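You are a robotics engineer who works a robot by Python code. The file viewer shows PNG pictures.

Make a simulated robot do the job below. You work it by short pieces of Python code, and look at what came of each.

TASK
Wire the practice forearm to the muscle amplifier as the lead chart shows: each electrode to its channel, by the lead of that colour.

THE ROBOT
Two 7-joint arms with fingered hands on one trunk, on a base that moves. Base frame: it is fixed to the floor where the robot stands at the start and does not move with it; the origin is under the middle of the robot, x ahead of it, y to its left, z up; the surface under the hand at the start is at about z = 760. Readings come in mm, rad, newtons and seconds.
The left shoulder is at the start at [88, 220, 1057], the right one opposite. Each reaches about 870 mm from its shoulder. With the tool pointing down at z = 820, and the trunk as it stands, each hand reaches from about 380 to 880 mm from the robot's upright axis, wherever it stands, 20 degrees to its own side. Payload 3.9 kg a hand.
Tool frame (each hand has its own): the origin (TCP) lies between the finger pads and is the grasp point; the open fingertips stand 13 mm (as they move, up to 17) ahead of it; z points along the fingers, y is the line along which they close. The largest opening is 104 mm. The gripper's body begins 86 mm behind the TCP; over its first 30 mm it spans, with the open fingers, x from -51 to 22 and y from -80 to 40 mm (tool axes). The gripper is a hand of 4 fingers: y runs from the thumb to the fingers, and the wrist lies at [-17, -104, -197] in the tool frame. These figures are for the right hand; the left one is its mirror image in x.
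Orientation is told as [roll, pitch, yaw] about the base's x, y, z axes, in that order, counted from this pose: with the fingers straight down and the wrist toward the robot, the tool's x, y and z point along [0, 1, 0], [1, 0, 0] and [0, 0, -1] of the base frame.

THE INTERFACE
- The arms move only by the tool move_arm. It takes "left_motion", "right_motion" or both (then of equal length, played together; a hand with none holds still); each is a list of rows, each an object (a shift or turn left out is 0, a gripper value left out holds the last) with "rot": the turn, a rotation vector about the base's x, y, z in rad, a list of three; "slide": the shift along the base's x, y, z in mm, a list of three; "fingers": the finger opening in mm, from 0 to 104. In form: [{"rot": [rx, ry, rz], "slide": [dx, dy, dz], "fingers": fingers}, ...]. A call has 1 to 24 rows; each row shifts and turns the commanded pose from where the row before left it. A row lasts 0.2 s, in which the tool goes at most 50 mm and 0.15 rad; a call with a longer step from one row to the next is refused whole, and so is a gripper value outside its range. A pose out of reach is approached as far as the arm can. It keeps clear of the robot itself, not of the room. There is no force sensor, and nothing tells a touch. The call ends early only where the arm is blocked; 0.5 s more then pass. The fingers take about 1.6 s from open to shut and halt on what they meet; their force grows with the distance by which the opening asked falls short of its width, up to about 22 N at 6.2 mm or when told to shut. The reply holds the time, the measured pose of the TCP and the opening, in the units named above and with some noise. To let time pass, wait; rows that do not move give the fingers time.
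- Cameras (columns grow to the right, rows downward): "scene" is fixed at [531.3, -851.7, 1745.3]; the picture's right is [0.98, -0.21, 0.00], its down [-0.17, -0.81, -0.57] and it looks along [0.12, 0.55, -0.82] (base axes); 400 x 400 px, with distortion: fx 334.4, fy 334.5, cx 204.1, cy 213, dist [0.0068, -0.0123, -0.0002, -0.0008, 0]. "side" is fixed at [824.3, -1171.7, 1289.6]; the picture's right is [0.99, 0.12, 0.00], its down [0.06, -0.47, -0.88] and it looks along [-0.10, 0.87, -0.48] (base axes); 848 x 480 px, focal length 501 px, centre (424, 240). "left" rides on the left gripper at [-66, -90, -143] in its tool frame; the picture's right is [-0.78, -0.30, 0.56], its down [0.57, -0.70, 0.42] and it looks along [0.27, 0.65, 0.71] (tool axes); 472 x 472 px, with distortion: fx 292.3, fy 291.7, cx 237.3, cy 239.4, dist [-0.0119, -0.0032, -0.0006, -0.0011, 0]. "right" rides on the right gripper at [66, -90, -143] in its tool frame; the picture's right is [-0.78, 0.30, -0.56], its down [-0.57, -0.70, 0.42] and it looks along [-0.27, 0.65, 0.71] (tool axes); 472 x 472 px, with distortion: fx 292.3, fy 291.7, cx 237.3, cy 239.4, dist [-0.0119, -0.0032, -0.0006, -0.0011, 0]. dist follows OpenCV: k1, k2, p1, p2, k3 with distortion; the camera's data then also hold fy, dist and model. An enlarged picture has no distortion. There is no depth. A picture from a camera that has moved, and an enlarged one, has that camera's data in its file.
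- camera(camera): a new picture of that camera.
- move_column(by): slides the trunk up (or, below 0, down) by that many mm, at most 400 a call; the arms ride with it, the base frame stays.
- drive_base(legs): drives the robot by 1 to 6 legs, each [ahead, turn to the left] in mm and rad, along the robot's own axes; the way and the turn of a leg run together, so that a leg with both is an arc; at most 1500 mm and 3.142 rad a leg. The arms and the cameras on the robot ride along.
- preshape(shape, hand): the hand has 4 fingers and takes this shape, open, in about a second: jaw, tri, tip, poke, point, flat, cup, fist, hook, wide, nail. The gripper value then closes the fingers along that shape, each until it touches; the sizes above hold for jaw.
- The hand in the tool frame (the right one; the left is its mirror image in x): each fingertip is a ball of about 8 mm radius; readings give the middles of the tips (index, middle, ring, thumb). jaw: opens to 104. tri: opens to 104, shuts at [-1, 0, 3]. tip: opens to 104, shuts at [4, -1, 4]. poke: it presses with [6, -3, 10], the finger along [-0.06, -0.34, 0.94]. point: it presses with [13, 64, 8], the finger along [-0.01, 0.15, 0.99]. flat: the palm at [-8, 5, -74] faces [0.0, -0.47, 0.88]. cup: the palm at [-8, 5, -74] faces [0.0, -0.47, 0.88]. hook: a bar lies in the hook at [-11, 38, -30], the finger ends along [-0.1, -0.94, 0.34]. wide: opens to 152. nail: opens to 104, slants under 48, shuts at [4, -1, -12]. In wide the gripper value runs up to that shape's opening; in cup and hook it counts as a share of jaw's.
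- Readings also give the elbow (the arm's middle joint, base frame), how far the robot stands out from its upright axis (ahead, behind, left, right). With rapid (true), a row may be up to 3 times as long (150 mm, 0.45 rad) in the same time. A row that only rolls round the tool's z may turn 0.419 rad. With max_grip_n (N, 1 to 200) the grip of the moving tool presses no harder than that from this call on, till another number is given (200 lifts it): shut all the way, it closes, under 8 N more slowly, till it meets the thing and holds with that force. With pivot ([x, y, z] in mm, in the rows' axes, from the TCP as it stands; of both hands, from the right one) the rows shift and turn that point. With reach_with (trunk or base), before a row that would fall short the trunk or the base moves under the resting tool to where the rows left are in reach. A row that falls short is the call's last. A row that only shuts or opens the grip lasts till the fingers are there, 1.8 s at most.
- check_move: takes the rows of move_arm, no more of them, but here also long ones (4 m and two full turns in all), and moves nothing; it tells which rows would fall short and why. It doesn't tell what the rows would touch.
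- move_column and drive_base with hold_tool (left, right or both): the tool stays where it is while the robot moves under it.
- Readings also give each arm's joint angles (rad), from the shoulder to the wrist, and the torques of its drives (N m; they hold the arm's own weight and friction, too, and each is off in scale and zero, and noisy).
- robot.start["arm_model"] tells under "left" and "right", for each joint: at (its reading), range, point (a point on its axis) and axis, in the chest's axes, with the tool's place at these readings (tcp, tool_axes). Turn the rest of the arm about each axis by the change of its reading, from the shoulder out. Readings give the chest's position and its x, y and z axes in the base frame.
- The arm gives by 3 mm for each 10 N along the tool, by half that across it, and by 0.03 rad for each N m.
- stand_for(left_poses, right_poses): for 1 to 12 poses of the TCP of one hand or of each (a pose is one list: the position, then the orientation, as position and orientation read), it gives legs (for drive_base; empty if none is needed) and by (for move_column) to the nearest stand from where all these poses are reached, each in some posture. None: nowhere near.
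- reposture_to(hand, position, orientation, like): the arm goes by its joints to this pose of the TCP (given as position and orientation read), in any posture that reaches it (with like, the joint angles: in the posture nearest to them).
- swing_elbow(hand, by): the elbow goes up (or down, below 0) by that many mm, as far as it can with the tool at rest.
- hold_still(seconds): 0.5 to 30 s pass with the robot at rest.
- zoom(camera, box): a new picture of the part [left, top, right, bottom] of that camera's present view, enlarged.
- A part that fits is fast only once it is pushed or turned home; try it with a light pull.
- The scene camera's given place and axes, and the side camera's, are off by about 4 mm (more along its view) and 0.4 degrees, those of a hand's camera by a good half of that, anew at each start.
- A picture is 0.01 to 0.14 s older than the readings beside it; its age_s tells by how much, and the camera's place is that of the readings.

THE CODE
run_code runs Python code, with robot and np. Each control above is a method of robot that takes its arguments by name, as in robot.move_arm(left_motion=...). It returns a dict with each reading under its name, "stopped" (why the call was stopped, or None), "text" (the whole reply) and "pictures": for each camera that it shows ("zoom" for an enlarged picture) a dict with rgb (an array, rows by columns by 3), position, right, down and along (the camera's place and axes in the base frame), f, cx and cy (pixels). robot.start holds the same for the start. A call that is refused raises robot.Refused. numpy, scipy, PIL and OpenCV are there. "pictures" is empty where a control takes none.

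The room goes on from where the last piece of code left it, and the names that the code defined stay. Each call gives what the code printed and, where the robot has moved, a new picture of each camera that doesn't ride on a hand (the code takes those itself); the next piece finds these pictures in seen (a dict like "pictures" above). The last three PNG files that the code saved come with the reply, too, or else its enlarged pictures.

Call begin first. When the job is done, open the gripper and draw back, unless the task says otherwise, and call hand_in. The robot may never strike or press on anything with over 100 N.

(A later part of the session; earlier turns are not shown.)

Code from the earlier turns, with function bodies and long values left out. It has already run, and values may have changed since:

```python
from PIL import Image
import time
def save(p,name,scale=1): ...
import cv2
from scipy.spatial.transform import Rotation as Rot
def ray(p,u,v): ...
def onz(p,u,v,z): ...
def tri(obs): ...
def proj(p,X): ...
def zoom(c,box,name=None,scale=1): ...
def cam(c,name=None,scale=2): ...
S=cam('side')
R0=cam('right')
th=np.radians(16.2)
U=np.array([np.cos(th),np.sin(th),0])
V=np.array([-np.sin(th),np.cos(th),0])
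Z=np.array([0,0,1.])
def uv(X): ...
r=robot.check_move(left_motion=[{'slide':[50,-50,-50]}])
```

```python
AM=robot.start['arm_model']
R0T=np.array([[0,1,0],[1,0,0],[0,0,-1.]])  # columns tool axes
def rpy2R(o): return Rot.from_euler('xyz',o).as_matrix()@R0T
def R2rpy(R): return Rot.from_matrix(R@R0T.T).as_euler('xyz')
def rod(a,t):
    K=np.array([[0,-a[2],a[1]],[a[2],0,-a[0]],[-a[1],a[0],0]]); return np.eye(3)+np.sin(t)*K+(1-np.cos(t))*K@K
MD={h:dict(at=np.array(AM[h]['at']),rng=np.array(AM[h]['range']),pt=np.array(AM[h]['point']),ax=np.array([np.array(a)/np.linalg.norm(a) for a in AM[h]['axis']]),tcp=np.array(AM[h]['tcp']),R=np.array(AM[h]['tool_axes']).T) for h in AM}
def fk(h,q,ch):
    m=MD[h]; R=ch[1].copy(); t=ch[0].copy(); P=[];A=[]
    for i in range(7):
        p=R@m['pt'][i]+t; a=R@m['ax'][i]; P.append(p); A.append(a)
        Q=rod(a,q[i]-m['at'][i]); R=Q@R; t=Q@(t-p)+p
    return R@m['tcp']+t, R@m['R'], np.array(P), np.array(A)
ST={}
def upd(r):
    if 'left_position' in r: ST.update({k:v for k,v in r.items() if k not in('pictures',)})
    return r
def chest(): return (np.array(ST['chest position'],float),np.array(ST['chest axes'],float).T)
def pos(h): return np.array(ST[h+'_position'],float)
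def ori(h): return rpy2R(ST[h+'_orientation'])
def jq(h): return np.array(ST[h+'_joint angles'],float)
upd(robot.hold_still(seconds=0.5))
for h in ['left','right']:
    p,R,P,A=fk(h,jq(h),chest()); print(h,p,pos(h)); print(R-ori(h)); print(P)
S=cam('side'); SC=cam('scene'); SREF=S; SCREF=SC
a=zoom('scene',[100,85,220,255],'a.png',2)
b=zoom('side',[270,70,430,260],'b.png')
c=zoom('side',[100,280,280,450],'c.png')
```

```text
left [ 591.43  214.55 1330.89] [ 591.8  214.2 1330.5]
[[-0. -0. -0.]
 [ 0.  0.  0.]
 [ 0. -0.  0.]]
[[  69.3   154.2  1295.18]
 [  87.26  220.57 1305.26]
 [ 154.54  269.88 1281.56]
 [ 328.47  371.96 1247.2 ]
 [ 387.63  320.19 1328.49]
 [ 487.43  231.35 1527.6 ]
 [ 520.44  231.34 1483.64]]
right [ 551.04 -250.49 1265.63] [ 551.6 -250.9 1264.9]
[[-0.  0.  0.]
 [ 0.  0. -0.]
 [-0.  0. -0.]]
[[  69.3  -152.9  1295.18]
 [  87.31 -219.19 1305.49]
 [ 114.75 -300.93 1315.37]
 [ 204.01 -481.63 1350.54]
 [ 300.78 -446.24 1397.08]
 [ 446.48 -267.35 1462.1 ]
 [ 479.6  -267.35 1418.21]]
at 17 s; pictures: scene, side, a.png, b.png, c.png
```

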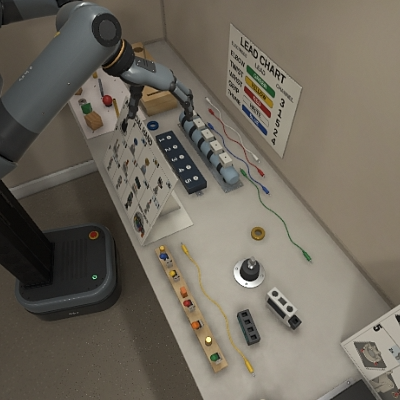

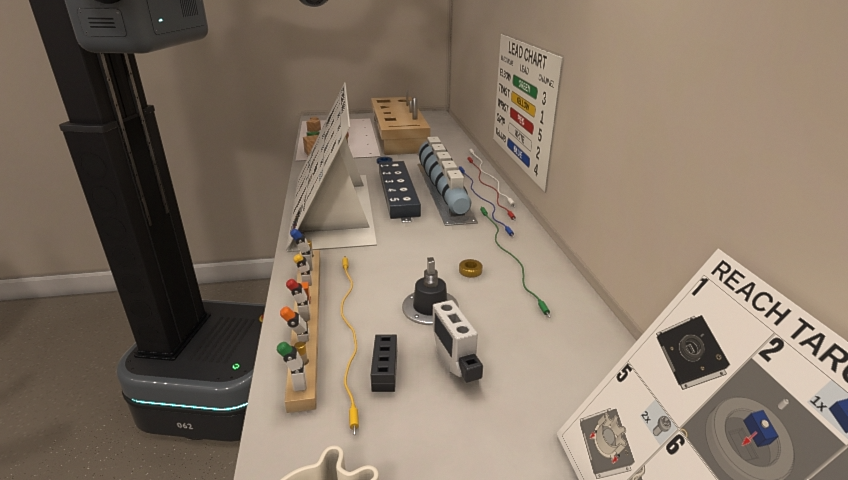

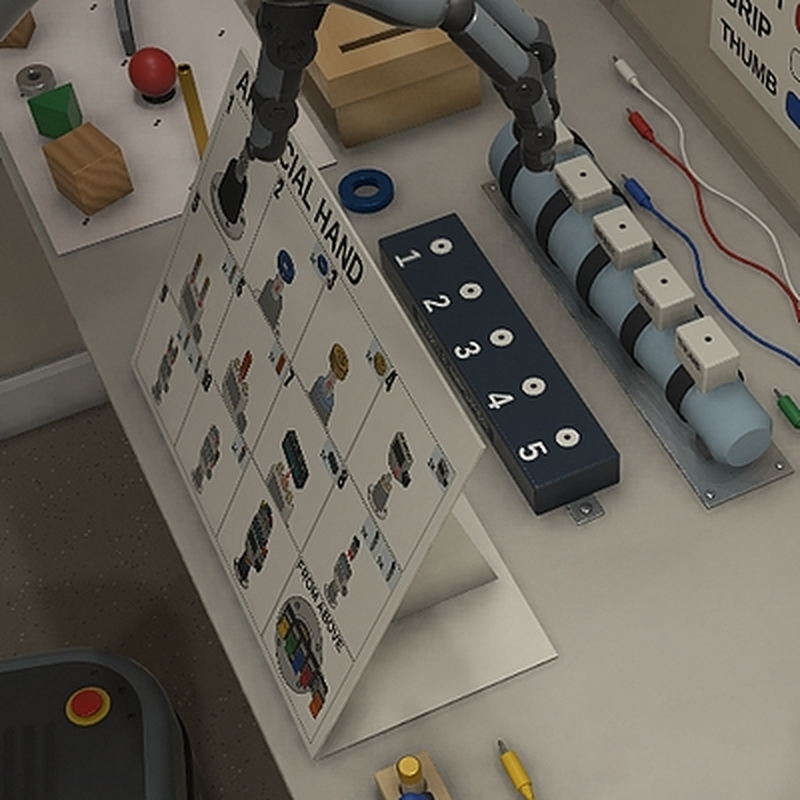

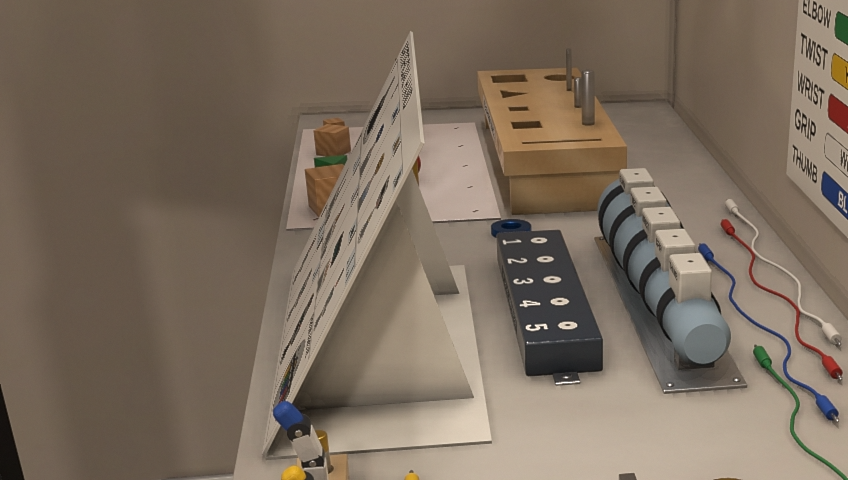

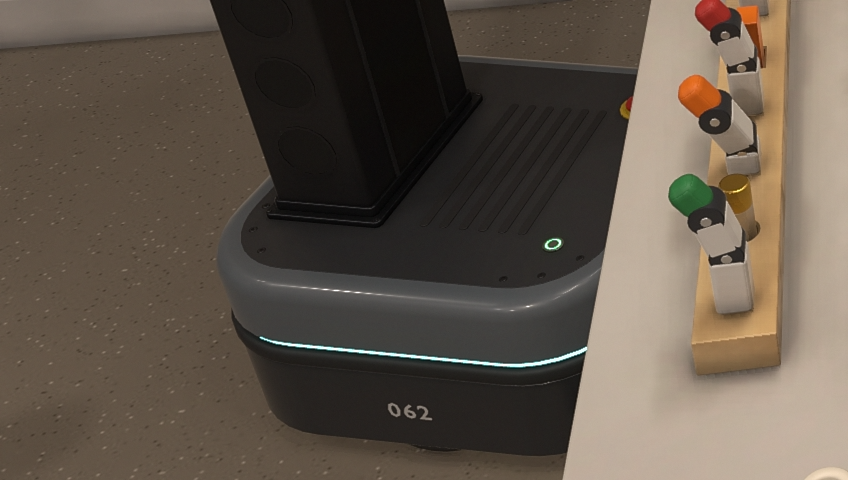

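```python
print('sign near',uv(tri([(a,485/2,447/2),(b,423,143)])[0]),'far',uv(tri([(a,243/2,50/2),(b,411,32)])[0]))
print('foot near',uv(onz(b,265,456,762)),'plate',uv(onz(b,491,441,762)),uv(onz(b,465,266,762)))
print('amp',uv(onz(b,524,337,800)),uv(onz(b,602,336,800)),uv(onz(b,498,231,800)),uv(onz(b,560,230,800)))
lib=r'''
T2B=np.array([U,V,Z]).T
def B(p): return T2B@np.asarray(p,float)
def unit(v): v=np.asarray(v,float); return v/np.linalg.norm(v)
def Rzy(z,y):
    "tool rotation (base frame) from z and approx y given in TABLE frame"
    z=unit(z); y=np.asarray(y,float); y=unit(y-z*(y@z)); return T2B@np.array([np.cross(y,z),y,z]).T
def Rdown(yaw=0,tilt=0,pitch=0):
    "yaw deg from table normal; tilt about tool y (z toward +x for tilt>0); pitch about tool x"
    R=Rzy([0,0,-1],[np.cos(np.radians(yaw)),np.sin(np.radians(yaw)),0])
    return R@rod([0,1,0],np.radians(tilt))@rod([1,0,0],np.radians(pitch))
HS=np.array([[12,22,-72,13],[10,32,-38,11],[9,24,-16,10],[8,17,3,8],[-11,22,-75,13],[-11,32,-38,11],[-11,24,-16,10],[-34,20,-78,14],[-33,26,-42,11],[-31,3,-38,10],
 [0,-35,-85,18],[0,-40,-50,15],[0,-27,-20,11],[0,-17,3,8],[-12,5,-92,27],[-30,0,-92,20],[-15,-20,-105,32],[-15,-42,-120,34],[-17,-65,-145,43],[-17,-85,-172,45],[-17,-104,-197,52],[70,-98,-152,26],[40,-92,-165,18]],float)
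def hand_spheres(h,p,R):
    s=HS.copy()
    if h=='left': s[:,0]*=-1
    return np.c_[s[:,:3]@R.T+p,s[:,3]]
def arm_spheres(P):
    o=[]
    for t in np.linspace(0,1,8): o.append(np.r_[P[3]+(P[5]-P[3])*t,62-14*t])
    for t in np.linspace(0.2,0.9,5): o.append(np.r_[P[1]+(P[3]-P[1])*t,62])
    return np.array(o)
BOX={'table':([305,-1400,700],[930,720,760]),'wall':([925,-2000,0],[1100,2000,2500]),'lwall':([-2000,710,0],[1100,900,2500]),
 'forearm':([690,-315,760],[772,88,835]),'elec':([712,-280,800],[748,58,862]),'amp':([558,-280,760],[642,35,801]),
 'pegbox':([600,200,760],[750,580,835]),'pegs':([680,250,760],[735,560,915]),'blocks':([320,140,760],[590,560,830]),
 'spindle':([555,-680,760],[632,-608,865]),'palm':([585,-860,760],[655,-720,860]),'rack':([335,-840,760],[398,-430,865]),'ring':([670,-562,760],[715,-517,778]),
 'strut':([400,-360,760],[495,0,860]),'strut2':([400,-360,760],[465,0,1000]),'sign2':([600,-1400,760],[930,-930,1080])}
def dists(S):
    X=S[:,:3]@T2B; r=S[:,3]; o={}
    for k,(lo,hi) in BOX.items():
        lo=np.array(lo);hi=np.array(hi)
        d=np.maximum(lo-X,X-hi); o[k]=np.linalg.norm(np.maximum(d,0),axis=1)+np.minimum(d.max(1),0)-r
    a=np.array([333,762.]); b=np.array([466,1056.]); e=b-a
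    t=np.clip(((X[:,[0,2]]-a)@e)/(e@e),0,1); d2=np.linalg.norm(X[:,[0,2]]-a-t[:,None]*e,axis=1)
    dv=np.maximum(0,np.maximum(-395-X[:,1],X[:,1]-25)); o['sign']=np.hypot(d2,dv)-r-4
    return o
def clear(h,q,ch,other=None):
    p,R,P,A=fk(h,q,ch); Sh=hand_spheres(h,p,R); Sa=arm_spheres(P)
    fing=[0,1,2,3,4,5,6,7,8,9,10,11,12,13]; rest=[i for i in range(len(Sh)) if i not in fing]
    Sb=np.vstack([Sh[rest],Sa]); o=dists(Sb); k=min(o,key=lambda k:o[k].min()); res={'body':(k,round(o[k].min()))}
    o=dists(Sh[fing]); k=min(o,key=lambda k:o[k].min()); res['fing']=(k,round(o[k].min()))
    if other is not None:
        D=np.linalg.norm(Sb[:,None,:3]-other[None,:,:3],axis=2)-Sb[:,None,3]-other[None,:,3]; res['other']=round(D.min())
    return res
def spheres(h,q=None,ch=None):
    p,R,P,A=fk(h,jq(h) if q is None else q,chest() if ch is None else ch); return np.vstack([hand_spheres(h,p,R),arm_spheres(P)])
def ik(h,p,R,q0,ch,it=60,mid=0.0):
    q=np.array(q0,float); rg=MD[h]['rng']
    for i in range(it):
        pp,RR,P,A=fk(h,q,ch); e=np.r_[(p-pp)/300,Rot.from_matrix(R@RR.T).as_rotvec()]
        if np.linalg.norm(e)<2e-4: return q,True
        J=np.vstack([np.cross(A,pp-P).T/300,A.T])
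        for _ in range(2):
            dq=J.T@np.linalg.solve(J@J.T+1e-3*np.eye(6),e)
            bad=((q<=rg[:,0]+0.011)&(dq<0))|((q>=rg[:,1]-0.011)&(dq>0))
            if not bad.any(): break
            J[:,bad]=0
        m=np.abs(dq).max()
        if m>0.5: dq*=0.5/m
        q=np.clip(q+dq,rg[:,0]+0.01,rg[:,1]-0.01)
    return q,np.linalg.norm(e)<3e-3
def margin(h,q): rg=MD[h]['rng']; return float(np.minimum(q-rg[:,0],rg[:,1]-q).min())
def iks(h,p,R,ch,n=30,other=None,seed=0):
    rs=np.random.RandomState(seed); rg=MD[h]['rng']; out=[]
    for i in range(n):
        q0=rs.uniform(rg[:,0],rg[:,1]); q0[0]=rs.uniform(0.3,2); q0[1]=rs.uniform(0.2,1.8); q0[2]=rs.uniform(-1.3,1.3); q0[3]=rs.uniform(.5,2)
        q,ok=ik(h,p,R,q0,ch,40)
        if ok:
            c=clear(h,q,ch,other); sc=min(c['body'][1],80)/80+min(margin(h,q),0.5)/0.5+min(c.get('other',80),60)/60
            out.append((sc,q,c,margin(h,q)))
    out.sort(key=lambda t:-t[0]); return out
def chestat(u,v,z,head=0): return (B([u,v,z]),rod(Z,th+np.radians(head)))
'''
exec(lib); open('lib.py','w').write(lib)
t0=time.time()
ch=chestat(200,-200,1350)
for h,pt,yaw in [('right',[614,-241,830],60),('right',[614,-1,830],60),('right',[614,-1,830],90),('right',[614,-121,830],30),('left',[614,-241,830],-60),('left',[614,-1,830],-60),('left',[614,-1,830],-90),('right',[730,29,890],30),('left',[730,-251,890],-30),('right',[884,-240,770],0),('left',[884,180,770],0),('right',[449,-470,770],0)]:
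    o=iks(h,B(pt),Rdown(yaw),ch,12)
    print(h,pt,yaw,len(o),o[0][1:] if o else None)
print(time.time()-t0)
```

```text
sign near [ 485.89 -402.32 1027.96] far [ 490.04   13.18 1030.58]
foot near [ 329.07 -391.78  762.  ] plate [ 519.15 -396.85  762.  ] [523.62  24.06 762.  ]
amp [ 562.3  -269.02  800.  ] [ 634.94 -278.76  800.  ] [563.68  29.4  800.  ] [634.09  21.14 800.  ]
right [614, -241, 830] 60 9 (array([ 0.52,  0.86, -1.41,  1.86,  0.41, -0.52,  0.44]), {'body': ('sign', 13), 'fing': ('amp', 18)}, 0.6536142047533893)
right [614, -1, 830] 60 7 (array([ 1.19,  0.11, -1.77,  1.12, -2.26,  0.43, -2.47]), {'body': ('strut2', 13), 'fing': ('amp', 18)}, 0.5104413359206089)
right [614, -1, 830] 90 8 (array([ 1.05,  0.15, -1.71,  1.3 ,  1.16, -0.44, -0.1 ]), {'body': ('strut2', 53), 'fing': ('amp', 18)}, 0.5551576574000969)
right [614, -121, 830] 30 6 (array([ 0.68,  0.47, -1.63,  1.66, -0.02, -0.94,  1.4 ]), {'body': ('sign', -16), 'fing': ('amp', 18)}, 0.8530850952173776)
left [614, -241, 830] -60 8 (array([ 1.12,  0.6 , -1.77,  1.55, -2.43,  0.37, -2.46]), {'body': ('strut2', 13), 'fing': ('amp', 18)}, 0.43501592535192346)
left [614, -1, 830] -60 9 (array([-0.09,  0.75, -0.38,  1.57, -1.84,  0.84,  2.03]), {'body': ('strut2', 37), 'fing': ('amp', 18)}, 0.9452462659913239)
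left [614, -1, 830] -90 7 (array([ 0.37,  1.03, -1.02,  1.41, -1.23,  0.81,  1.49]), {'body': ('elec', 71), 'fing': ('amp', 18)}, 1.1011355058420367)
right [730, 29, 890] 30 6 (array([ 1.2 , -0.02, -1.78,  1.07,  0.57, -0.76,  1.41]), {'body': ('elec', 93), 'fing': ('elec', 17)}, 0.3836157299428366)
left [730, -251, 890] -30 7 (array([ 0.95,  0.57, -1.59,  1.62,  0.32, -0.8 ,  1.27]), {'body': ('sign', 88), 'fing': ('elec', 17)}, 0.8981431224755623)
right [884, -240, 770] 0 0 None
left [884, 180, 770] 0 0 None
right [449, -470, 770] 0 9 (array([-0.89, -0.04, -0.14,  1.99,  0.16, -0.52, -0.28]), {'body': ('rack', -7), 'fing': ('rack', -4)}, 0.26484620797300185)
1.792041540145874
at 17 s; pictures: none, as the robot has not moved
```

```python
lib=lib.replace("a=np.array([333,762.]); b=np.array([466,1056.])","a=np.array([329,762.]); b=np.array([489,1035.])").replace("-395-X[:,1]","-403-X[:,1]").replace("'strut':([400,-360,760],[495,0,860]),'strut2':([400,-360,760],[465,0,1000])","'strut':([400,-360,760],[505,0,830]),'strut2':([400,-360,760],[478,0,1000])")
lib+=r'''
CAMT={'right':(np.array([66,-90,-143.]),np.array([[-0.78,0.30,-0.56],[-0.57,-0.70,0.42],[-0.27,0.65,0.71]]).T),'left':(np.array([-66,-90,-143.]),np.array([[-0.78,-0.30,0.56],[0.57,-0.70,0.42],[0.27,0.65,0.71]]).T)}
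def campose(h,eye,tgt,roll,pix=None):
    "tool pose (base) so that camera at eye sees tgt at pixel pix; eye,tgt base frame"
    if pix is None: pix=(170,190) if h=='right' else (302,190)
    c,Rc=CAMT[h]; d=unit(Rc@np.array([(pix[0]-237)/292,(pix[1]-239)/292,1])); w=unit(np.asarray(tgt)-eye)
    def fr(d,a): x=unit(np.cross(a,d)); return np.array([x,np.cross(d,x),d]).T
    R=rod(w,roll)@fr(w,np.array([0.013,0.02,1.]))@fr(d,np.array([0,0,-1.])).T
    return eye-R@c,R
def oth(h): return 'left' if h=='right' else 'right'
def plan_look(h,eye,tgt,ch=None,pix=None,rolls=None,wq=0.15):
    ch=ch or chest(); best=[]; ot=spheres(oth(h))
    for roll in (np.arange(-180,180,30) if rolls is None else rolls):
        p,R=campose(h,B(eye),B(tgt),np.radians(roll),pix)
        cands=iks(h,p,R,ch,4,ot); q,ok=ik(h,p,R,jq(h),ch)
        if ok:
            c=clear(h,q,ch,ot); cands.append((min(c['body'][1],80)/80+min(margin(h,q),0.5)/0.5+min(c['other'],60)/60,q,c,margin(h,q)))
        for sc,q,c,m in cands:
            best.append((sc+min(c['fing'][1],50)/50-wq*np.abs(q-jq(h)).sum(),roll,p,R,q,c,m))
    best.sort(key=lambda t:-t[0]); return best
def path_clear(h,q1,n=12):
    q0=jq(h); ot=spheres(oth(h)); o=[clear(h,q0+(q1-q0)*t,chest(),ot) for t in np.linspace(0,1,n)]
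    return min((c['body'] for c in o),key=lambda x:x[1]),min((c['fing'] for c in o),key=lambda x:x[1]),min(c['other'] for c in o)
def repost(h,p,R,q=None):
    kw={} if q is None else {'like':[float(x) for x in q]}
    r=upd(robot.reposture_to(hand=h,position=[float(x) for x in p],orientation=[float(x) for x in R2rpy(R)],**kw))
    if r['stopped']: print('STOP',r['stopped'])
    return r
def rows_to(p0,R0,p1,R1,step=40,rstep=0.12):
    rv=Rot.from_matrix(R1@R0.T).as_rotvec(); d=p1-p0
    n=int(max(1,np.ceil(np.linalg.norm(d)/step),np.ceil(np.linalg.norm(rv)/rstep)))
    return [{'slide':[float(x) for x in d/n],'rot':[float(x) for x in rv/n]} for i in range(n)]
def line_clear(h,p1,R1,n=8):
    p0,R0=pos(h),ori(h); q=jq(h); rv=Rot.from_matrix(R1@R0.T).as_rotvec(); ot=spheres(oth(h)); o=[]; mg=9; okk=True
    for t in np.linspace(0,1,n+1)[1:]:
        q,ok=ik(h,p0+(p1-p0)*t,Rot.from_rotvec(rv*t).as_matrix()@R0,q,chest()); okk&=ok; mg=min(mg,margin(h,q)); o.append(clear(h,q,chest(),ot))
    return dict(ok=bool(okk),mg=round(mg,2),body=min((c['body'] for c in o),key=lambda x:x[1]),fing=min((c['fing'] for c in o),key=lambda x:x[1]),other=min(c['other'] for c in o))
def mv(h,rows,**kw):
    r=None
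    for i in range(0,len(rows),24):
        r=upd(robot.move_arm(**{h+'_motion':rows[i:i+24]},**kw))
        if r['stopped']: print('STOP',r['stopped']); break
    return r
def goto(h,p,R=None,step=40,rstep=0.12,chunk=6,minbody=10,quiet=False):
    "straight move in chunks, re-checking the arm's clearance (base frame)"
    p=np.asarray(p,float); R=ori(h) if R is None else R
    for k in range(30):
        rows=rows_to(pos(h),ori(h),p,R,step,rstep); part=rows[:chunk]; f=len(part)/len(rows)
        rv=Rot.from_matrix(R@ori(h).T).as_rotvec()
        c=line_clear(h,pos(h)+(p-pos(h))*f,Rot.from_rotvec(rv*f).as_matrix()@ori(h),4)
        if c['body'][1]<minbody: print('HALT clearance',c); return False
        r=mv(h,part)
        if r['stopped']: return False
        if len(rows)<=chunk: break
    if not quiet: stat(h)
    return True
def stat(h):
    R=T2B.T@ori(h); print(h,'uvz',uv(pos(h)),'z',R[:,2],'y',R[:,1],'q',jq(h),'grip',ST[h+'_grip_width'],clear(h,jq(h),chest(),spheres(oth(h))))
'''
exec(lib); open('lib.py','w').write(lib)
o=plan_look('right',[90,-560,930],[480,-150,250])
for x in o[:4]: print(round(x[0],2),x[1],uv(x[2]),x[4],x[5],path_clear('right',x[4]))
```

```text
3.01 -60 [ 228.75 -500.33  829.53] [-0.53  1.39 -0.35  1.66 -0.78  0.59  0.2 ] {'body': ('rack', 124), 'fing': ('table', 91), 'other': 412} (('strut2', 90), ('rack', 19), 282)
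2.97 -30 [ 219.62 -529.2   806.89] [-0.33  1.38 -0.5   1.49 -0.76  0.69  0.7 ] {'body': ('rack', 99), 'fing': ('rack', 76), 'other': 411} (('rack', 79), ('rack', 1), 282)
2.94 150 [ 106.79 -436.89  797.84] [-0.54  0.37  0.57  1.3  -1.8   1.55 -2.67] {'body': ('table', 222), 'fing': ('table', 180), 'other': 383} (('rack', 65), ('sign', 30), 282)
2.93 -180 [ 131.04 -420.39  821.69] [-0.57  0.17  0.69  1.52 -1.92  1.64 -2.1 ] {'body': ('table', 229), 'fing': ('table', 166), 'other': 373} (('sign', 71), ('strut2', 20), 282)
at 17 s; pictures: none, as the robot has not moved
```

```python
upd(robot.preshape(shape='tip',hand='right')); mv('right',[{'fingers':30}])
upd(robot.preshape(shape='tip',hand='left')); mv('left',[{'fingers':30}])
sc,roll,p,R,q,c,m=o[0]
p=p-B([50,0,0]); pw=p+np.array([0,0,300])
qw,ok=ik('right',pw,R,q,chest()); print(ok,qw,path_clear('right',qw))
repost('right',pw,R,qw); stat('right')
print(line_clear('right',p,R))
goto('right',p,R)
cam('right','right.png')
```

```text
True [-1.09  1.08  1.02  2.07 -1.06  1.36  0.79] (('sign', 193), ('sign', 138), 283)
right uvz [ 177.55 -501.45 1129.4 ] z [ 0.57 -0.25 -0.78] y [ 0.04  0.96 -0.28] q [-0.9   0.99  0.96  2.06 -1.19  1.5   0.85] grip 32.4 {'body': ('strut2', 326), 'fing': ('strut2', 275), 'other': 406}
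{'ok': True, 'mg': 0.25, 'body': ('rack', 171), 'fing': ('table', 135), 'other': 398}
right uvz [ 179.34 -501.03  831.8 ] z [ 0.57 -0.25 -0.78] y [ 0.04  0.96 -0.27] q [-0.67  0.72  0.29  1.65 -1.54  1.14  0.37] grip 32.4 {'body': ('rack', 172), 'fing': ('table', 135), 'other': 397}
at 29 s; pictures: scene, side, right.png
```

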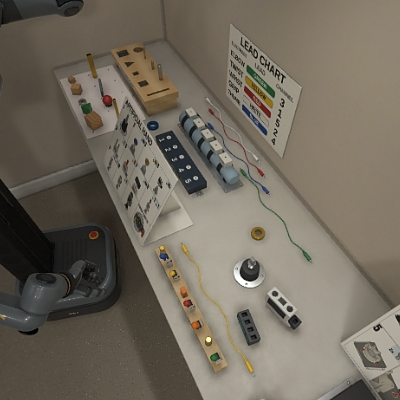

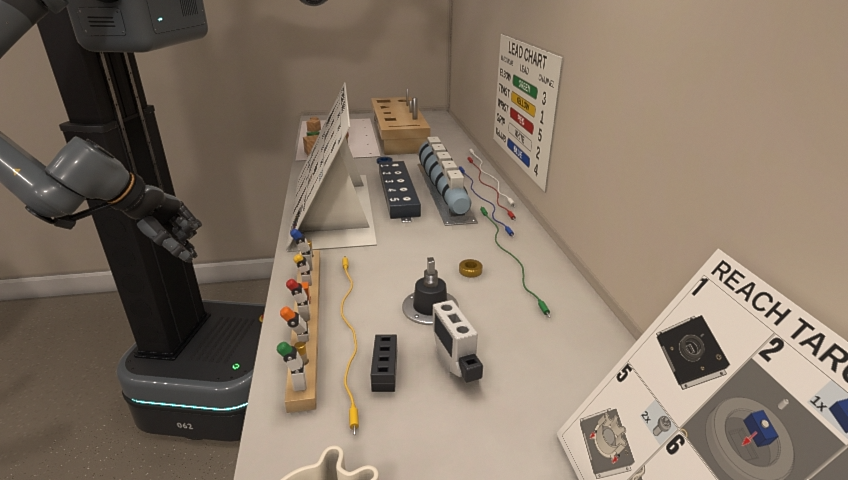

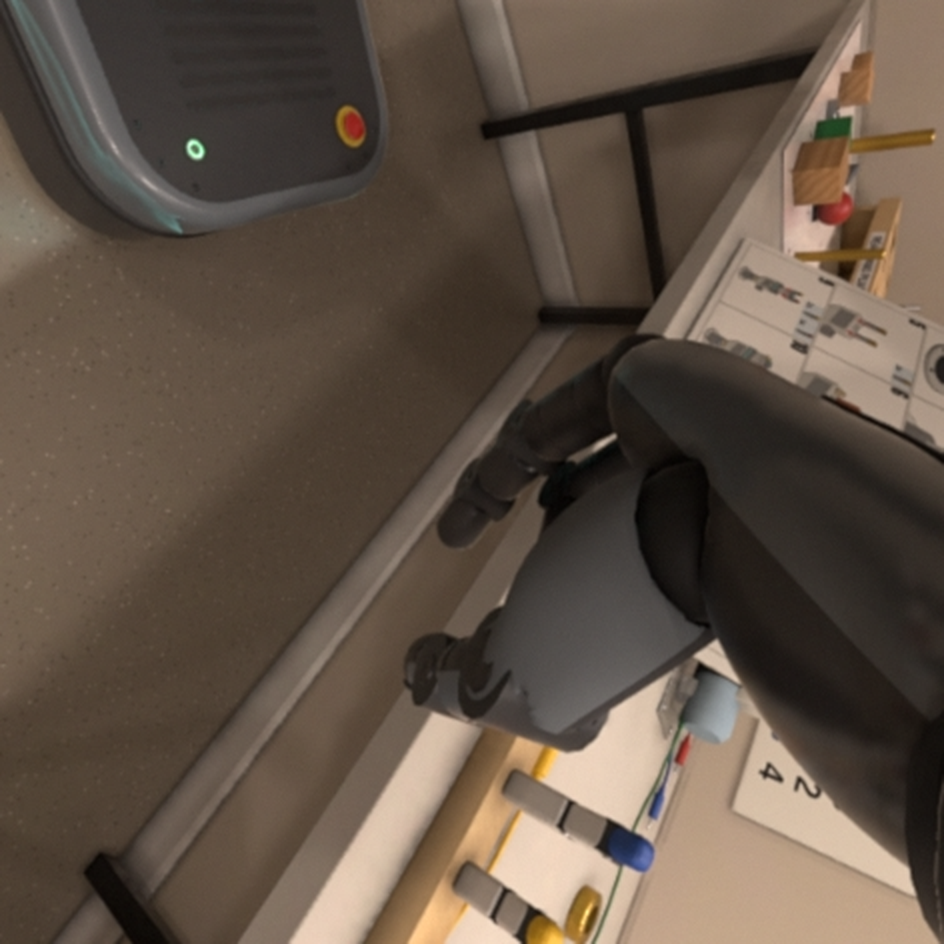

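```python
goto('right',pos('right')+np.array([0,0,330]))
ch=chest()
for h,p,yaw in [('right',[430,-230,1230],30-16),('left',[430,230,1230],-30-16)]:
    o=iks(h,np.array(p,float),Rdown(yaw),ch,30,spheres(oth(h)))
    for x in o[:6]:
        P=fk(h,x[1],ch)[2]; print(h,x[1],x[2],round(x[3],2),'elbow',P[3],path_clear(h,x[1]))
```

```text
right uvz [ 178.63 -500.61 1162.2 ] z [ 0.57 -0.25 -0.78] y [ 0.04  0.96 -0.27] q [-0.84  1.    1.03  2.05 -1.16  1.58  0.93] grip 32.4 {'body': ('strut2', 347), 'fing': ('strut2', 291), 'other': 407}
right [ 0.53  2.36 -0.49  2.23 -0.68  0.66  2.81] {'body': ('sign', 285), 'fing': ('sign', 217), 'other': 366} 0.2 elbow [  40.67 -436.56 1493.28] (('sign', 258), ('strut2', 189), 338)
right [ 0.7   2.21 -0.58  2.22 -0.9   0.77  2.97] {'body': ('sign', 285), 'fing': ('sign', 217), 'other': 366} 0.03 elbow [  49.94 -464.04 1459.72] (('sign', 257), ('strut2', 186), 342)
right [ 0.59  2.38 -0.25  2.5   2.27 -0.63  0.17] {'body': ('sign', 285), 'fing': ('sign', 217), 'other': 366} 0.01 elbow [  30.39 -428.34 1499.95] (('sign', 285), ('sign', 217), 256)
right [-1.14  1.79  1.47  2.45  1.77 -0.97  0.4 ] {'body': ('sign', 285), 'fing': ('sign', 217), 'other': 366} 0.01 elbow [  59.05 -496.77 1396.16] (('sign', 285), ('sign', 217), 366)
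right [ 0.05  1.5   0.42  2.5   1.63 -1.31  0.45] {'body': ('sign', 285), 'fing': ('sign', 217), 'other': 366} 0.01 elbow [ 102.61 -511.66 1291.89] (('sign', 285), ('sign', 217), 366)
right [-1.14  1.79  1.47  2.45  1.77 -0.97  0.4 ] {'body': ('sign', 285), 'fing': ('sign', 217), 'other': 366} 0.01 elbow [  59.04 -496.75 1396.22] (('sign', 285), ('sign', 217), 366)
left [ 0.58  2.3  -0.51  2.22 -0.78  0.7   2.89] {'body': ('lwall', 230), 'fing': ('sign', 189), 'other': 417} 0.11 elbow [  44.04  448.53 1480.33] (('lwall', 203), ('wall', 187), 407)
left [ 0.67  2.23 -0.56  2.22 -0.88  0.75  2.97] {'body': ('lwall', 218), 'fing': ('sign', 189), 'other': 419} 0.04 elbow [  48.78  461.46 1463.89] (('lwall', 204), ('sign', 189), 407)
left [ 2.69 -0.39  2.39  2.19 -1.47 -1.5  -1.63] {'body': ('sign', 267), 'fing': ('sign', 189), 'other': 243} 0.01 elbow [ 201.8    -8.55 1480.1 ] (('sign', 257), ('sign', 189), 243)
left [ 0.57  2.4  -0.23  2.5   2.29 -0.62  0.17] {'body': ('lwall', 249), 'fing': ('sign', 189), 'other': 412} 0.01 elbow [  29.51  424.16 1504.29] (('lwall', 205), ('sign', 189), 407)
left [-1.14  1.79  1.47  2.45  1.77 -0.97  0.41] {'body': ('lwall', 187), 'fing': ('sign', 189), 'other': 422} 0.01 elbow [  59.24  497.2  1396.18] (('lwall', 166), ('sign', 189), 407)
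left [ 0.02  1.53  0.43  2.5   1.64 -1.29  0.46] {'body': ('lwall', 184), 'fing': ('sign', 189), 'other': 428} 0.01 elbow [  99.21  512.5  1299.76] (('lwall', 184), ('sign', 189), 407)
at 32 s; pictures: scene, side
```

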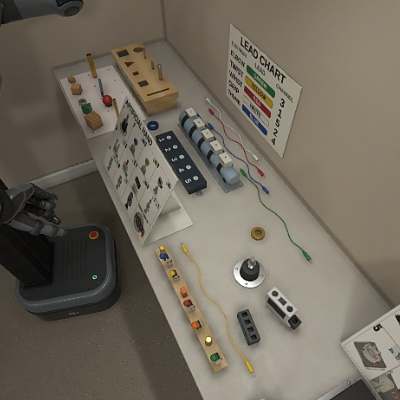

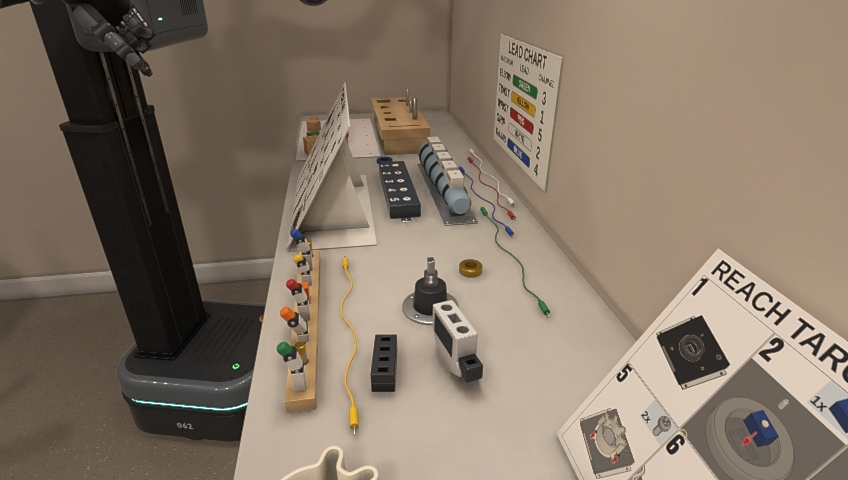

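```python
def show(h,pt,R,ch,n=24,k=3):
    o=iks(h,B(pt),R,ch,n); fam={}
    for x in o:
        key=(x[1][5]>0, x[1][4]>0)
        if key not in fam: fam[key]=x
    print(h,pt,len(o))
    for key,x in list(fam.items())[:k]: print('    ',x[1],x[2],round(x[3],2))
ch=chestat(250,-170,1330)
show('right',[793,-655,770],Rdown(14),ch)
show('right',[885,-245,770],Rdown(14),ch)
show('right',[700,-250,1050],Rdown(90),ch)
show('right',[700,-250,1050],Rzy([0,1,0],[1,0,0]),ch)
show('right',[700,-250,1050],Rzy([.5,.87,0],[.87,-.5,0]),ch)
show('left',[700,-250,1070],Rdown(-60),ch)
show('left',[700,-250,1070],Rdown(0),ch)
show('left',[614,-241,830],Rdown(-80),ch)
show('left',[614,-1,830],Rdown(-80),ch)
show('left',[730,29,890],Rdown(-45),ch)
show('left',[730,-250,890],Rdown(-45),ch)
```

```text
right [793, -655, 770] 22
     [ 0.8   1.11 -1.91  1.07  1.07  0.23  0.68] {'body': ('spindle', 49), 'fing': ('table', -1)} 0.66
     [ 0.19  0.6  -0.01  1.05  1.02 -0.77 -0.7 ] {'body': ('spindle', 49), 'fing': ('table', -1)} 1.0
     [ 0.49  1.05 -1.36  0.85 -0.06  0.3   1.46] {'body': ('spindle', 49), 'fing': ('table', -1)} 0.82
right [885, -245, 770] 15
     [ 0.66  0.36 -1.17  0.98  0.27 -0.57  0.96] {'body': ('wall', 5), 'fing': ('wall', -5)} 0.76
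     [ 0.96  0.43 -1.46  0.76 -2.24  0.4  -2.43] {'body': ('wall', 5), 'fing': ('wall', -5)} 0.57
     [ 0.46 -0.26  0.09  0.85 -0.25 -0.64 -0.02] {'body': ('sign', -21), 'fing': ('wall', -5)} 0.14
right [700, -250, 1050] 11
     [ 0.61  0.98 -0.69  1.8  -1.52  1.21  2.24] {'body': ('wall', 156), 'fing': ('wall', 177)} 0.71
     [ 0.88  1.21 -1.01  2.2   1.66 -0.94 -0.53] {'body': ('wall', 156), 'fing': ('wall', 177)} 0.31
     [ 2.23  0.8  -2.49  1.93 -2.81 -0.46 -1.8 ] {'body': ('wall', 156), 'fing': ('wall', 177)} 0.06
right [700, -250, 1050] 18
     [ 0.62  1.29 -1.36  1.82 -2.21 -0.67 -1.41] {'body': ('sign', 60), 'fing': ('elec', 144)} 0.65
     [-0.1   0.96 -0.73  1.99  0.2   0.37  1.96] {'body': ('sign', 42), 'fing': ('elec', 144)} 0.53
     [-0.15  0.89 -0.67  1.94 -0.03  0.39  2.14] {'body': ('sign', 40), 'fing': ('elec', 144)} 0.57
right [700, -250, 1050] 19
     [ 0.34  1.17 -1.34  1.98 -1.46 -0.92 -2.34] {'body': ('sign', -33), 'fing': ('sign', 117)} 0.53
     [-0.62  0.02 -0.31  1.96 -1.09  0.34  2.53] {'body': ('sign', -33), 'fing': ('sign', 117)} 0.42
     [-0.64  0.09 -0.34  2.3   1.11 -0.28  0.41] {'body': ('sign', -33), 'fing': ('sign', 117)} 0.21
left [700, -250, 1070] 13
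     [ 0.65  0.47 -0.89  2.14  0.69 -1.38  0.31] {'body': ('sign', 85), 'fing': ('wall', 172)} 0.37
     [ 1.99  0.73 -2.05  1.84 -1.47  0.29 -2.71] {'body': ('wall', 179), 'fing': ('wall', 172)} 0.29
     [ 2.49  0.31 -2.33  2.07  2.81  0.2  -0.14] {'body': ('wall', 179), 'fing': ('wall', 172)} 0.05
left [700, -250, 1070] 13
     [ 1.31  0.54 -1.23  1.9  -2.38  1.61 -1.58] {'body': ('sign', 185), 'fing': ('sign', 172)} 0.4
     [ 1.39  0.59 -1.55  2.16  0.71 -1.57  1.94] {'body': ('sign', 185), 'fing': ('sign', 172)} 0.35
     [ 0.32 -0.12 -0.9   1.93 -0.38 -1.82  0.86] {'body': ('strut2', 3), 'fing': ('sign', 172)} 0.19
left [614, -241, 830] 13
     [ 0.76  0.64 -1.61  1.85  0.57 -0.57  0.28] {'body': ('strut2', 24), 'fing': ('amp', 18)} 0.66
     [ 1.51  0.37 -2.11  1.63 -2.63  0.17 -2.04] {'body': ('strut2', 24), 'fing': ('amp', 18)} 0.23
     [ 1.75  0.12 -2.35  1.79  2.79  0.38 -0.84] {'body': ('strut2', 24), 'fing': ('amp', 18)} 0.07
left [614, -1, 830] 16
     [-0.13  0.75 -0.38  1.69 -1.83  1.04  1.81] {'body': ('sign', 54), 'fing': ('amp', 18)} 0.83
     [-0.26  0.43 -0.29  2.02  0.9  -1.32 -1.1 ] {'body': ('sign', 44), 'fing': ('amp', 18)} 0.5
     [ 1.5   0.91 -2.44  1.74 -2.32 -0.27 -2.72] {'body': ('sign', 54), 'fing': ('amp', 18)} 0.12
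left [730, 29, 890] 16
     [ 1.17  1.29 -1.98  1.73 -0.98  0.04  2.38] {'body': ('elec', 93), 'fing': ('elec', 17)} 0.59
     [ 0.52  1.28 -1.22  2.02  0.74 -0.44  0.39] {'body': ('elec', 93), 'fing': ('elec', 17)} 0.49
     [ 1.65  1.02 -2.5   1.68 -1.75 -0.19 -2.75] {'body': ('elec', 93), 'fing': ('elec', 17)} 0.07
left [730, -250, 890] 14
     [ 1.18  0.58 -1.57  1.55 -2.34  0.64 -2.35] {'body': ('sign', 92), 'fing': ('elec', 17)} 0.52
     [ 0.97  0.6  -1.61  1.76  0.37 -0.76  1.08] {'body': ('sign', 92), 'fing': ('elec', 17)} 0.75
     [ 0.05 -0.17 -0.62  1.65 -0.   -1.15 -0.17] {'body': ('sign', -30), 'fing': ('elec', 17)} 0.23
at 32 s; pictures: none, as the robot has not moved
```

```python
upd(robot.move_column(by=60)); ch=chest()
for h,p,yaw in [('right',[480,-220,1200],30-16),('left',[480,220,1200],-30-16)]:
    p=np.array(p,float); R=Rdown(yaw)
    q,ok=ik(h,p,R,[0.8,1.3,-1.0,2.1,1.2,-1.0,0.5],ch); print(h,ok,q,margin(h,q),path_clear(h,q))
    if ok and path_clear(h,q)[1][1]>80:
        try: repost(h,p,R,q); stat(h)
        except robot.Refused as e: print('refused',e)
print(ST['stands out'])
```

```text
right True [ 0.75  1.84 -0.72  2.47  1.44 -0.78  0.54] 0.044113117902028876 (('sign', 239), ('sign', 166), 288)
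right uvz [ 399.66 -345.94 1200.  ] z [ 0.  0. -1.] y [0.97 0.24 0.  ] q [ 0.73  1.84 -0.7   2.47  1.46 -0.78  0.53] grip 32.4 {'body': ('sign', 239), 'fing': ('sign', 167), 'other': 373}
left True [ 0.75  1.84 -0.72  2.47  1.44 -0.78  0.55] 0.042661758660140325 (('lwall', 201), ('sign', 158), 343)
left uvz [ 522.55   77.07 1199.3 ] z [ 0.  0. -1.] y [ 0.7  -0.72  0.  ] q [ 0.73  1.84 -0.7   2.48  1.43 -0.79  0.56] grip 30.1 {'body': ('lwall', 202), 'fing': ('sign', 157), 'other': 365}
[535.0, 235.0, 575.0, 575.0]
at 40 s; pictures: scene, side
```

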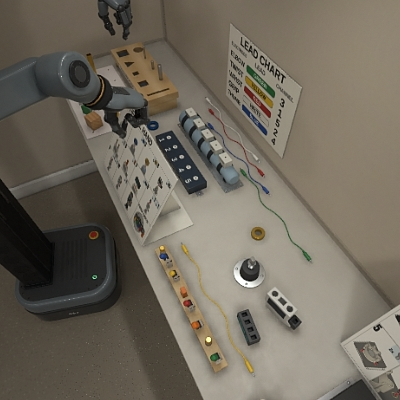

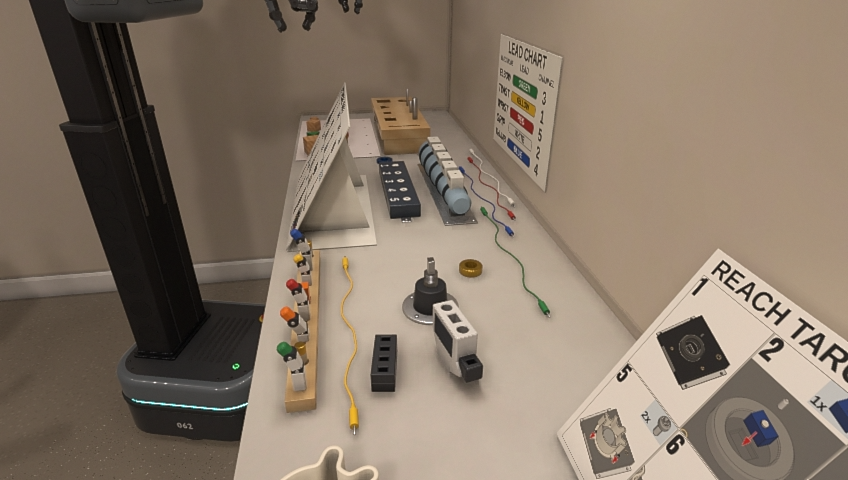

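```python
def basepose(): x,y,hd=ST['robot x, y, heading']; return np.array([x,y,0.]),hd
p0,hd=basepose(); t=B([160,-180,0])-p0; a=np.arctan2(t[1],t[0])
r=upd(robot.drive_base(legs=[[0,float(a-hd)],[float(np.linalg.norm(t)),0],[0,float(th-a)]])); print(r['stopped'],ST['robot x, y, heading'],uv(basepose()[0]))
p0,hd=basepose()
if not r['stopped']:
    r=upd(robot.drive_base(legs=[[float(240-uv(p0)[0]),0]])); print(r['stopped'],ST['robot x, y, heading'],uv(basepose()[0]))
stat('left'); stat('right')
cam('left','left.png'); cam('right','right.png')
```

```text
None [204.4, -128.1, 0.274] [ 160.55 -180.04    0.  ]
None [278.3, -106.5, 0.276] [ 237.54 -179.91    0.  ]
left uvz [ 727.42   35.26 1196.7 ] z [-0.01  0.   -1.  ] y [ 0.87 -0.5  -0.01] q [ 0.73  1.84 -0.7   2.47  1.44 -0.79  0.55] grip 30.1 {'body': ('wall', 160), 'fing': ('wall', 148), 'other': 366}
right uvz [ 724.85 -404.8  1197.9 ] z [-0.01  0.   -1.  ] y [ 0.86  0.5  -0.  ] q [ 0.72  1.84 -0.69  2.47  1.45 -0.78  0.53] grip 32.4 {'body': ('wall', 163), 'fing': ('wall', 151), 'other': 366}
at 47 s; pictures: scene, side, left.png, right.png
```

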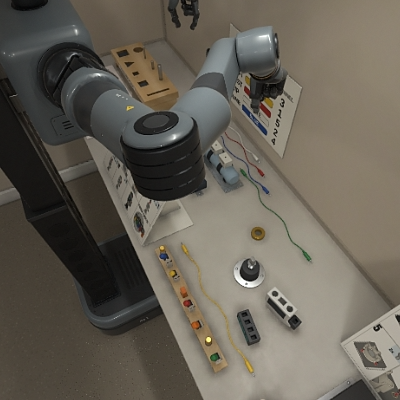

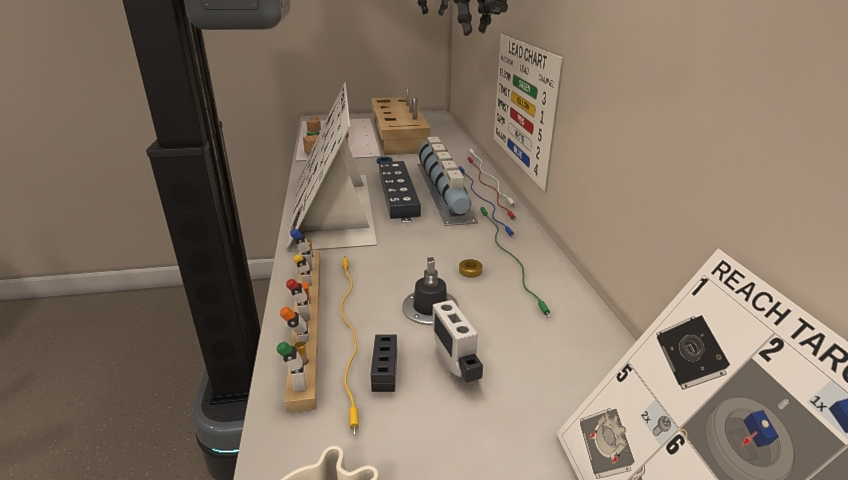

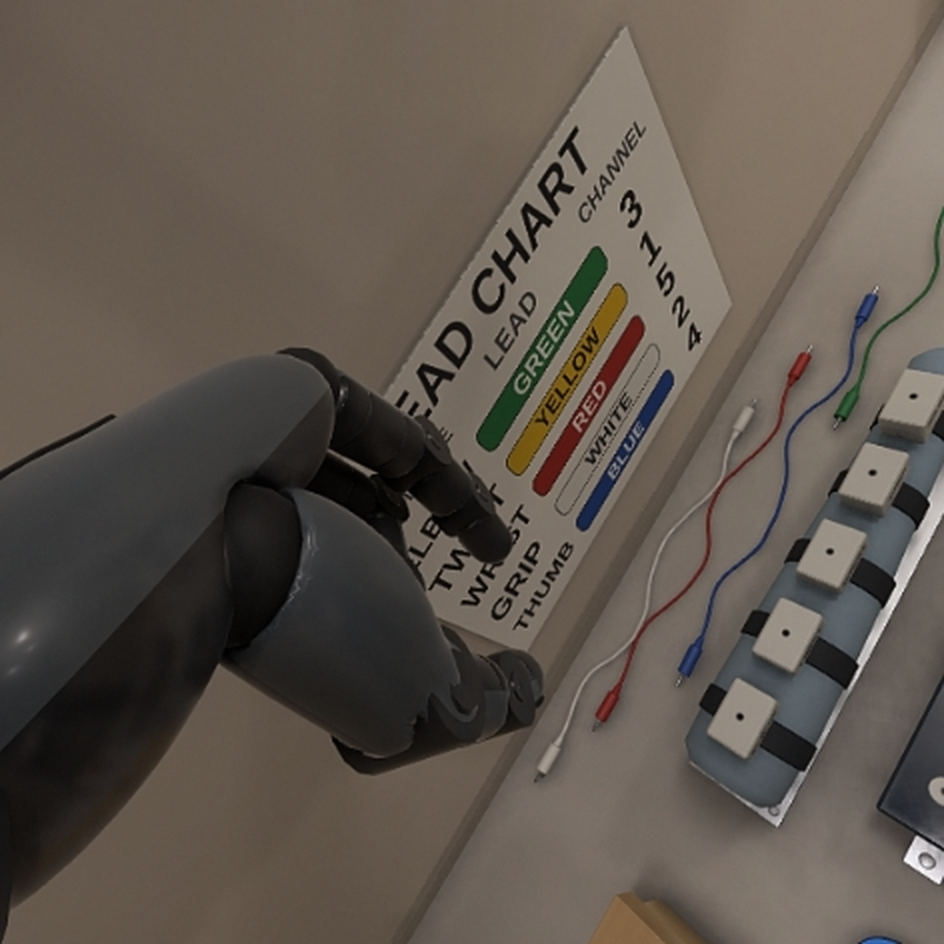

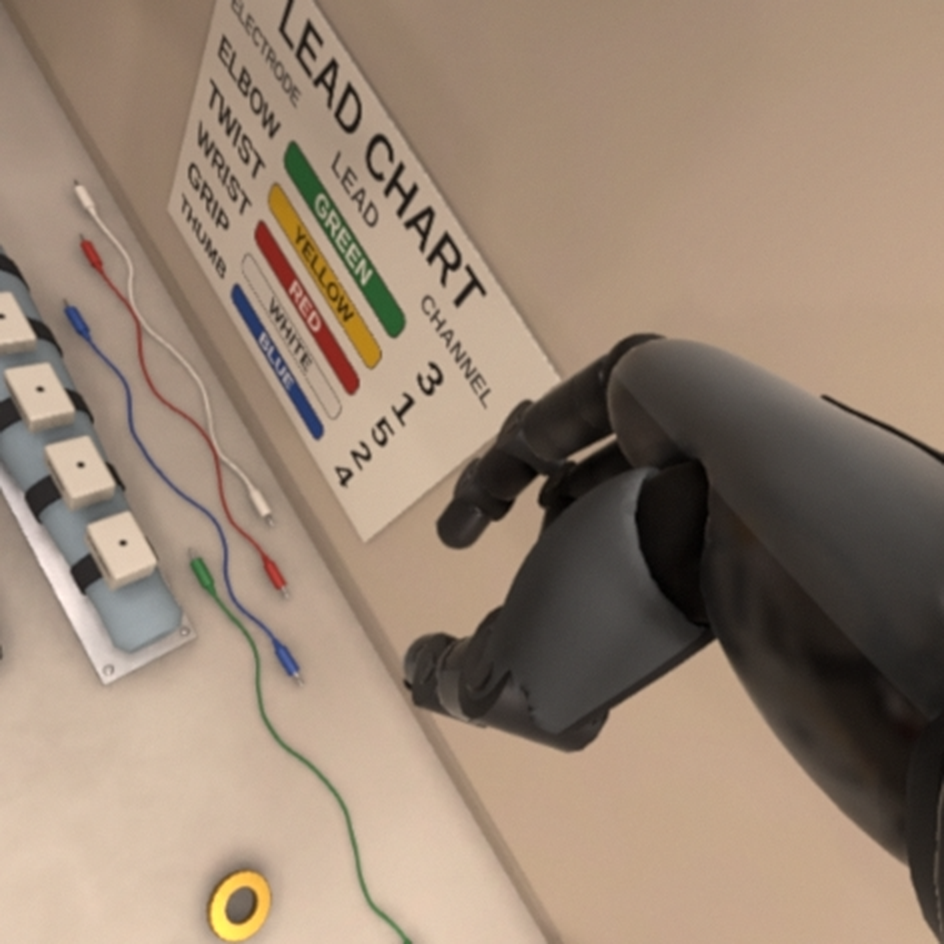

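```python
lib2=r'''
HOLE={'ELBOW':[731,29,860],'TWIST':[730,-41,860],'WRIST':[730,-111,860],'GRIP':[731,-180,860],'THUMB':[730,-251,860],'1':[614,-1,800],'2':[614,-61,800],'3':[614,-121,800],'4':[614,-181,800],'5':[614,-241,800]} if 'HOLE' not in globals() else HOLE
SZ={'left':(472,472),'right':(472,472),'side':(848,480),'scene':(400,400)}
def zoom_at(c,X,p=None,mag=6,name=None):
    p=p or cam(c); u,v=proj(p,X); W,H=SZ[c]; w,hh=W/mag/2,H/mag/2
    if (np.asarray(X)-p['position'])@p['along']<20 or not(6<u<W-6 and 6<v<H-6): return None
    u=np.clip(u,w,W-w); v=np.clip(v,hh,H-hh)
    return zoom(c,[u-w,v-hh,u+w,v+hh],name)
def find_hole(z,X,tol=10):
    g=cv2.GaussianBlur(z['rgb'].astype(np.float32).mean(2),(0,0),0.8); c=proj(z,X); d=np.linalg.norm(X-z['position']); s=z['f']/d
    el=abs(unit(X-z['position'])[2]); A=np.pi*(2.3*s)**2*el
    best=None
    r=int(tol*s+4*s); y0,y1,x0,x1=max(0,int(c[1])-r),int(c[1])+r,max(0,int(c[0])-r),int(c[0])+r
    sub=g[y0:y1,x0:x1]
    if sub.size<100: return None
    hi=np.percentile(sub,97); lo=sub.min(); thr=lo+0.45*(hi-lo)
    n,lab,st,cen=cv2.connectedComponentsWithStats((sub<thr).astype(np.uint8))
    for i in range(1,n):
        x,y,w,h_,a=st[i]
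        if x==0 or y==0 or x+w>=sub.shape[1] or y+h_>=sub.shape[0]: continue
        if not(0.45*A<a<2.0*A) or max(w,h_)>7*s: continue
        e=np.linalg.norm(cen[i]+[x0,y0]-c)/s
        if e<tol and (best is None or e<best[0]): best=(e,cen[i]+[x0,y0],2*np.sqrt(a/np.pi/el)/s)
    return best
def look(h,eye,tgt,pix=None,minfing=35,minbody=30,do=True,rolls=None):
    best=None; ot=spheres(oth(h))
    for roll in (np.arange(-180,180,15) if rolls is None else rolls):
        p,R=campose(h,B(eye),B(tgt),np.radians(roll),pix); ang=np.linalg.norm(Rot.from_matrix(R@ori(h).T).as_rotvec())
        if ang>2.2: continue
        c=line_clear(h,p,R,6)
        if not c['ok'] or c['body'][1]<minbody or c['fing'][1]<minfing or c['other']<25: continue
        sc=min(c['mg'],0.4)/0.4+min(c['body'][1],80)/80+min(c['fing'][1],80)/160-0.5*ang
        if best is None or sc>best[0]: best=(sc,roll,p,R,c)
    if best is None: print('no look pose',eye); return False
    if not do: return best
    return goto(h,best[2],best[3],quiet=True)
def collect(c,tol=10):
    p=cam(c); out=[]
    for k,X in HOLE.items():
        X=B(X); z=zoom_at(c,X,p)
        if z is None: continue
        f=find_hole(z,X,tol)
        if f is None: continue
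        zz={kk:vv for kk,vv in z.items() if kk!='rgb'}
        OBS.append((c,k,zz,f[1],NV[0])); out.append((k,round(f[0],1),round(f[2],1)))
        x,y=np.round(f[1]).astype(int); im=np.pad(z['rgb'],((60,60),(60,60),(0,0)))[y:y+120,x:x+120].copy(); im[60,57:64]=[255,0,0]; im[57:64,60]=[255,0,0]; TH.append(im)
    NV[0]+=1; print(c,out); return p
def sheet(ims,name,cols=10):
    ims=list(ims); 
    while len(ims)%cols: ims.append(np.zeros_like(ims[0]))
    Image.fromarray(np.vstack([np.hstack(ims[i:i+cols]) for i in range(0,len(ims),cols)])).save(name)
'''
exec(lib2); OBS=[]; TH=[]; NV=[0]; views=[]
upd(robot.hold_still(seconds=0.5))
for eye,tgt in [([640,60,1160],[680,-110,830]),([680,-60,1140],[670,-130,830]),([600,-130,1180],[690,-120,830]),([760,-80,1150],[660,-110,820])]:
    if look('left',eye,tgt): stat('left'); views.append(collect('left')['rgb'])
sheet(TH,'a.png'); sheet(views,'b.png',4)
```

```text
left uvz [678.77  42.73 985.  ] z [-0.39  0.07 -0.92] y [ 0.58 -0.75 -0.31] q [ 0.6   1.36 -0.97  2.07  1.54 -0.98 -0.05] grip 30.1 {'body': ('wall', 164), 'fing': ('elec', 112), 'other': 416}
left [('ELBOW', np.float64(5.4), np.float64(4.8)), ('TWIST', np.float64(4.9), np.float64(4.7)), ('WRIST', np.float64(5.0), np.float64(4.9)), ('GRIP', np.float64(4.9), np.float64(5.2)), ('THUMB', np.float64(5.9), np.float64(5.7)), ('1', np.float64(6.1), np.float64(5.4)), ('3', np.float64(6.3), np.float64(4.0)), ('4', np.float64(6.8), np.float64(5.6)), ('5', np.float64(7.3), np.float64(5.7))]
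left uvz [702.71 -31.5  959.2 ] z [-0.47  0.33 -0.82] y [ 0.46 -0.7  -0.55] q [ 0.85  0.96 -1.17  1.85  1.33 -1.3   0.15] grip 30.1 {'body': ('wall', 112), 'fing': ('elec', 81), 'other': 302}
left [('WRIST', np.float64(1.5), np.float64(4.8)), ('GRIP', np.float64(1.1), np.float64(5.2)), ('THUMB', np.float64(2.1), np.float64(5.9)), ('1', np.float64(1.8), np.float64(5.4)), ('2', np.float64(1.9), np.float64(5.2)), ('3', np.float64(2.0), np.float64(5.3)), ('4', np.float64(2.4), np.float64(5.6)), ('5', np.float64(2.9), np.float64(6.0))]
left uvz [ 690.45  -68.34 1035.  ] z [-0.08  0.63 -0.77] y [ 0.47 -0.66 -0.59] q [ 1.02  0.91 -1.3   2.16  0.97 -1.55  0.34] grip 30.1 {'body': ('sign', 162), 'fing': ('elec', 152), 'other': 207}
left [('ELBOW', np.float64(2.8), np.float64(5.0)), ('TWIST', np.float64(2.0), np.float64(4.7)), ('WRIST', np.float64(1.9), np.float64(4.7)), ('GRIP', np.float64(1.3), np.float64(5.0)), ('THUMB', np.float64(2.5), np.float64(5.6)), ('1', np.float64(2.8), np.float64(5.7)), ('2', np.float64(2.6), np.float64(5.5)), ('3', np.float64(2.4), np.float64(5.8)), ('4', np.float64(2.5), np.float64(5.6))]
left uvz [681.42 -25.94 994.3 ] z [-0.86 -0.06 -0.5 ] y [ 0.51 -0.07 -0.86] q [ 0.86  0.91 -1.07  1.71  1.57 -1.61  0.9 ] grip 30.1 {'body': ('wall', 73), 'fing': ('elec', 109), 'other': 272}
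left [('TWIST', np.float64(1.8), np.float64(4.8)), ('2', np.float64(2.5), np.float64(4.8)), ('3', np.float64(2.5), np.float64(5.0)), ('4', np.float64(2.6), np.float64(5.5)), ('5', np.float64(2.6), np.float64(6.1))]
at 56 s; pictures: scene, side, a.png, b.png
```

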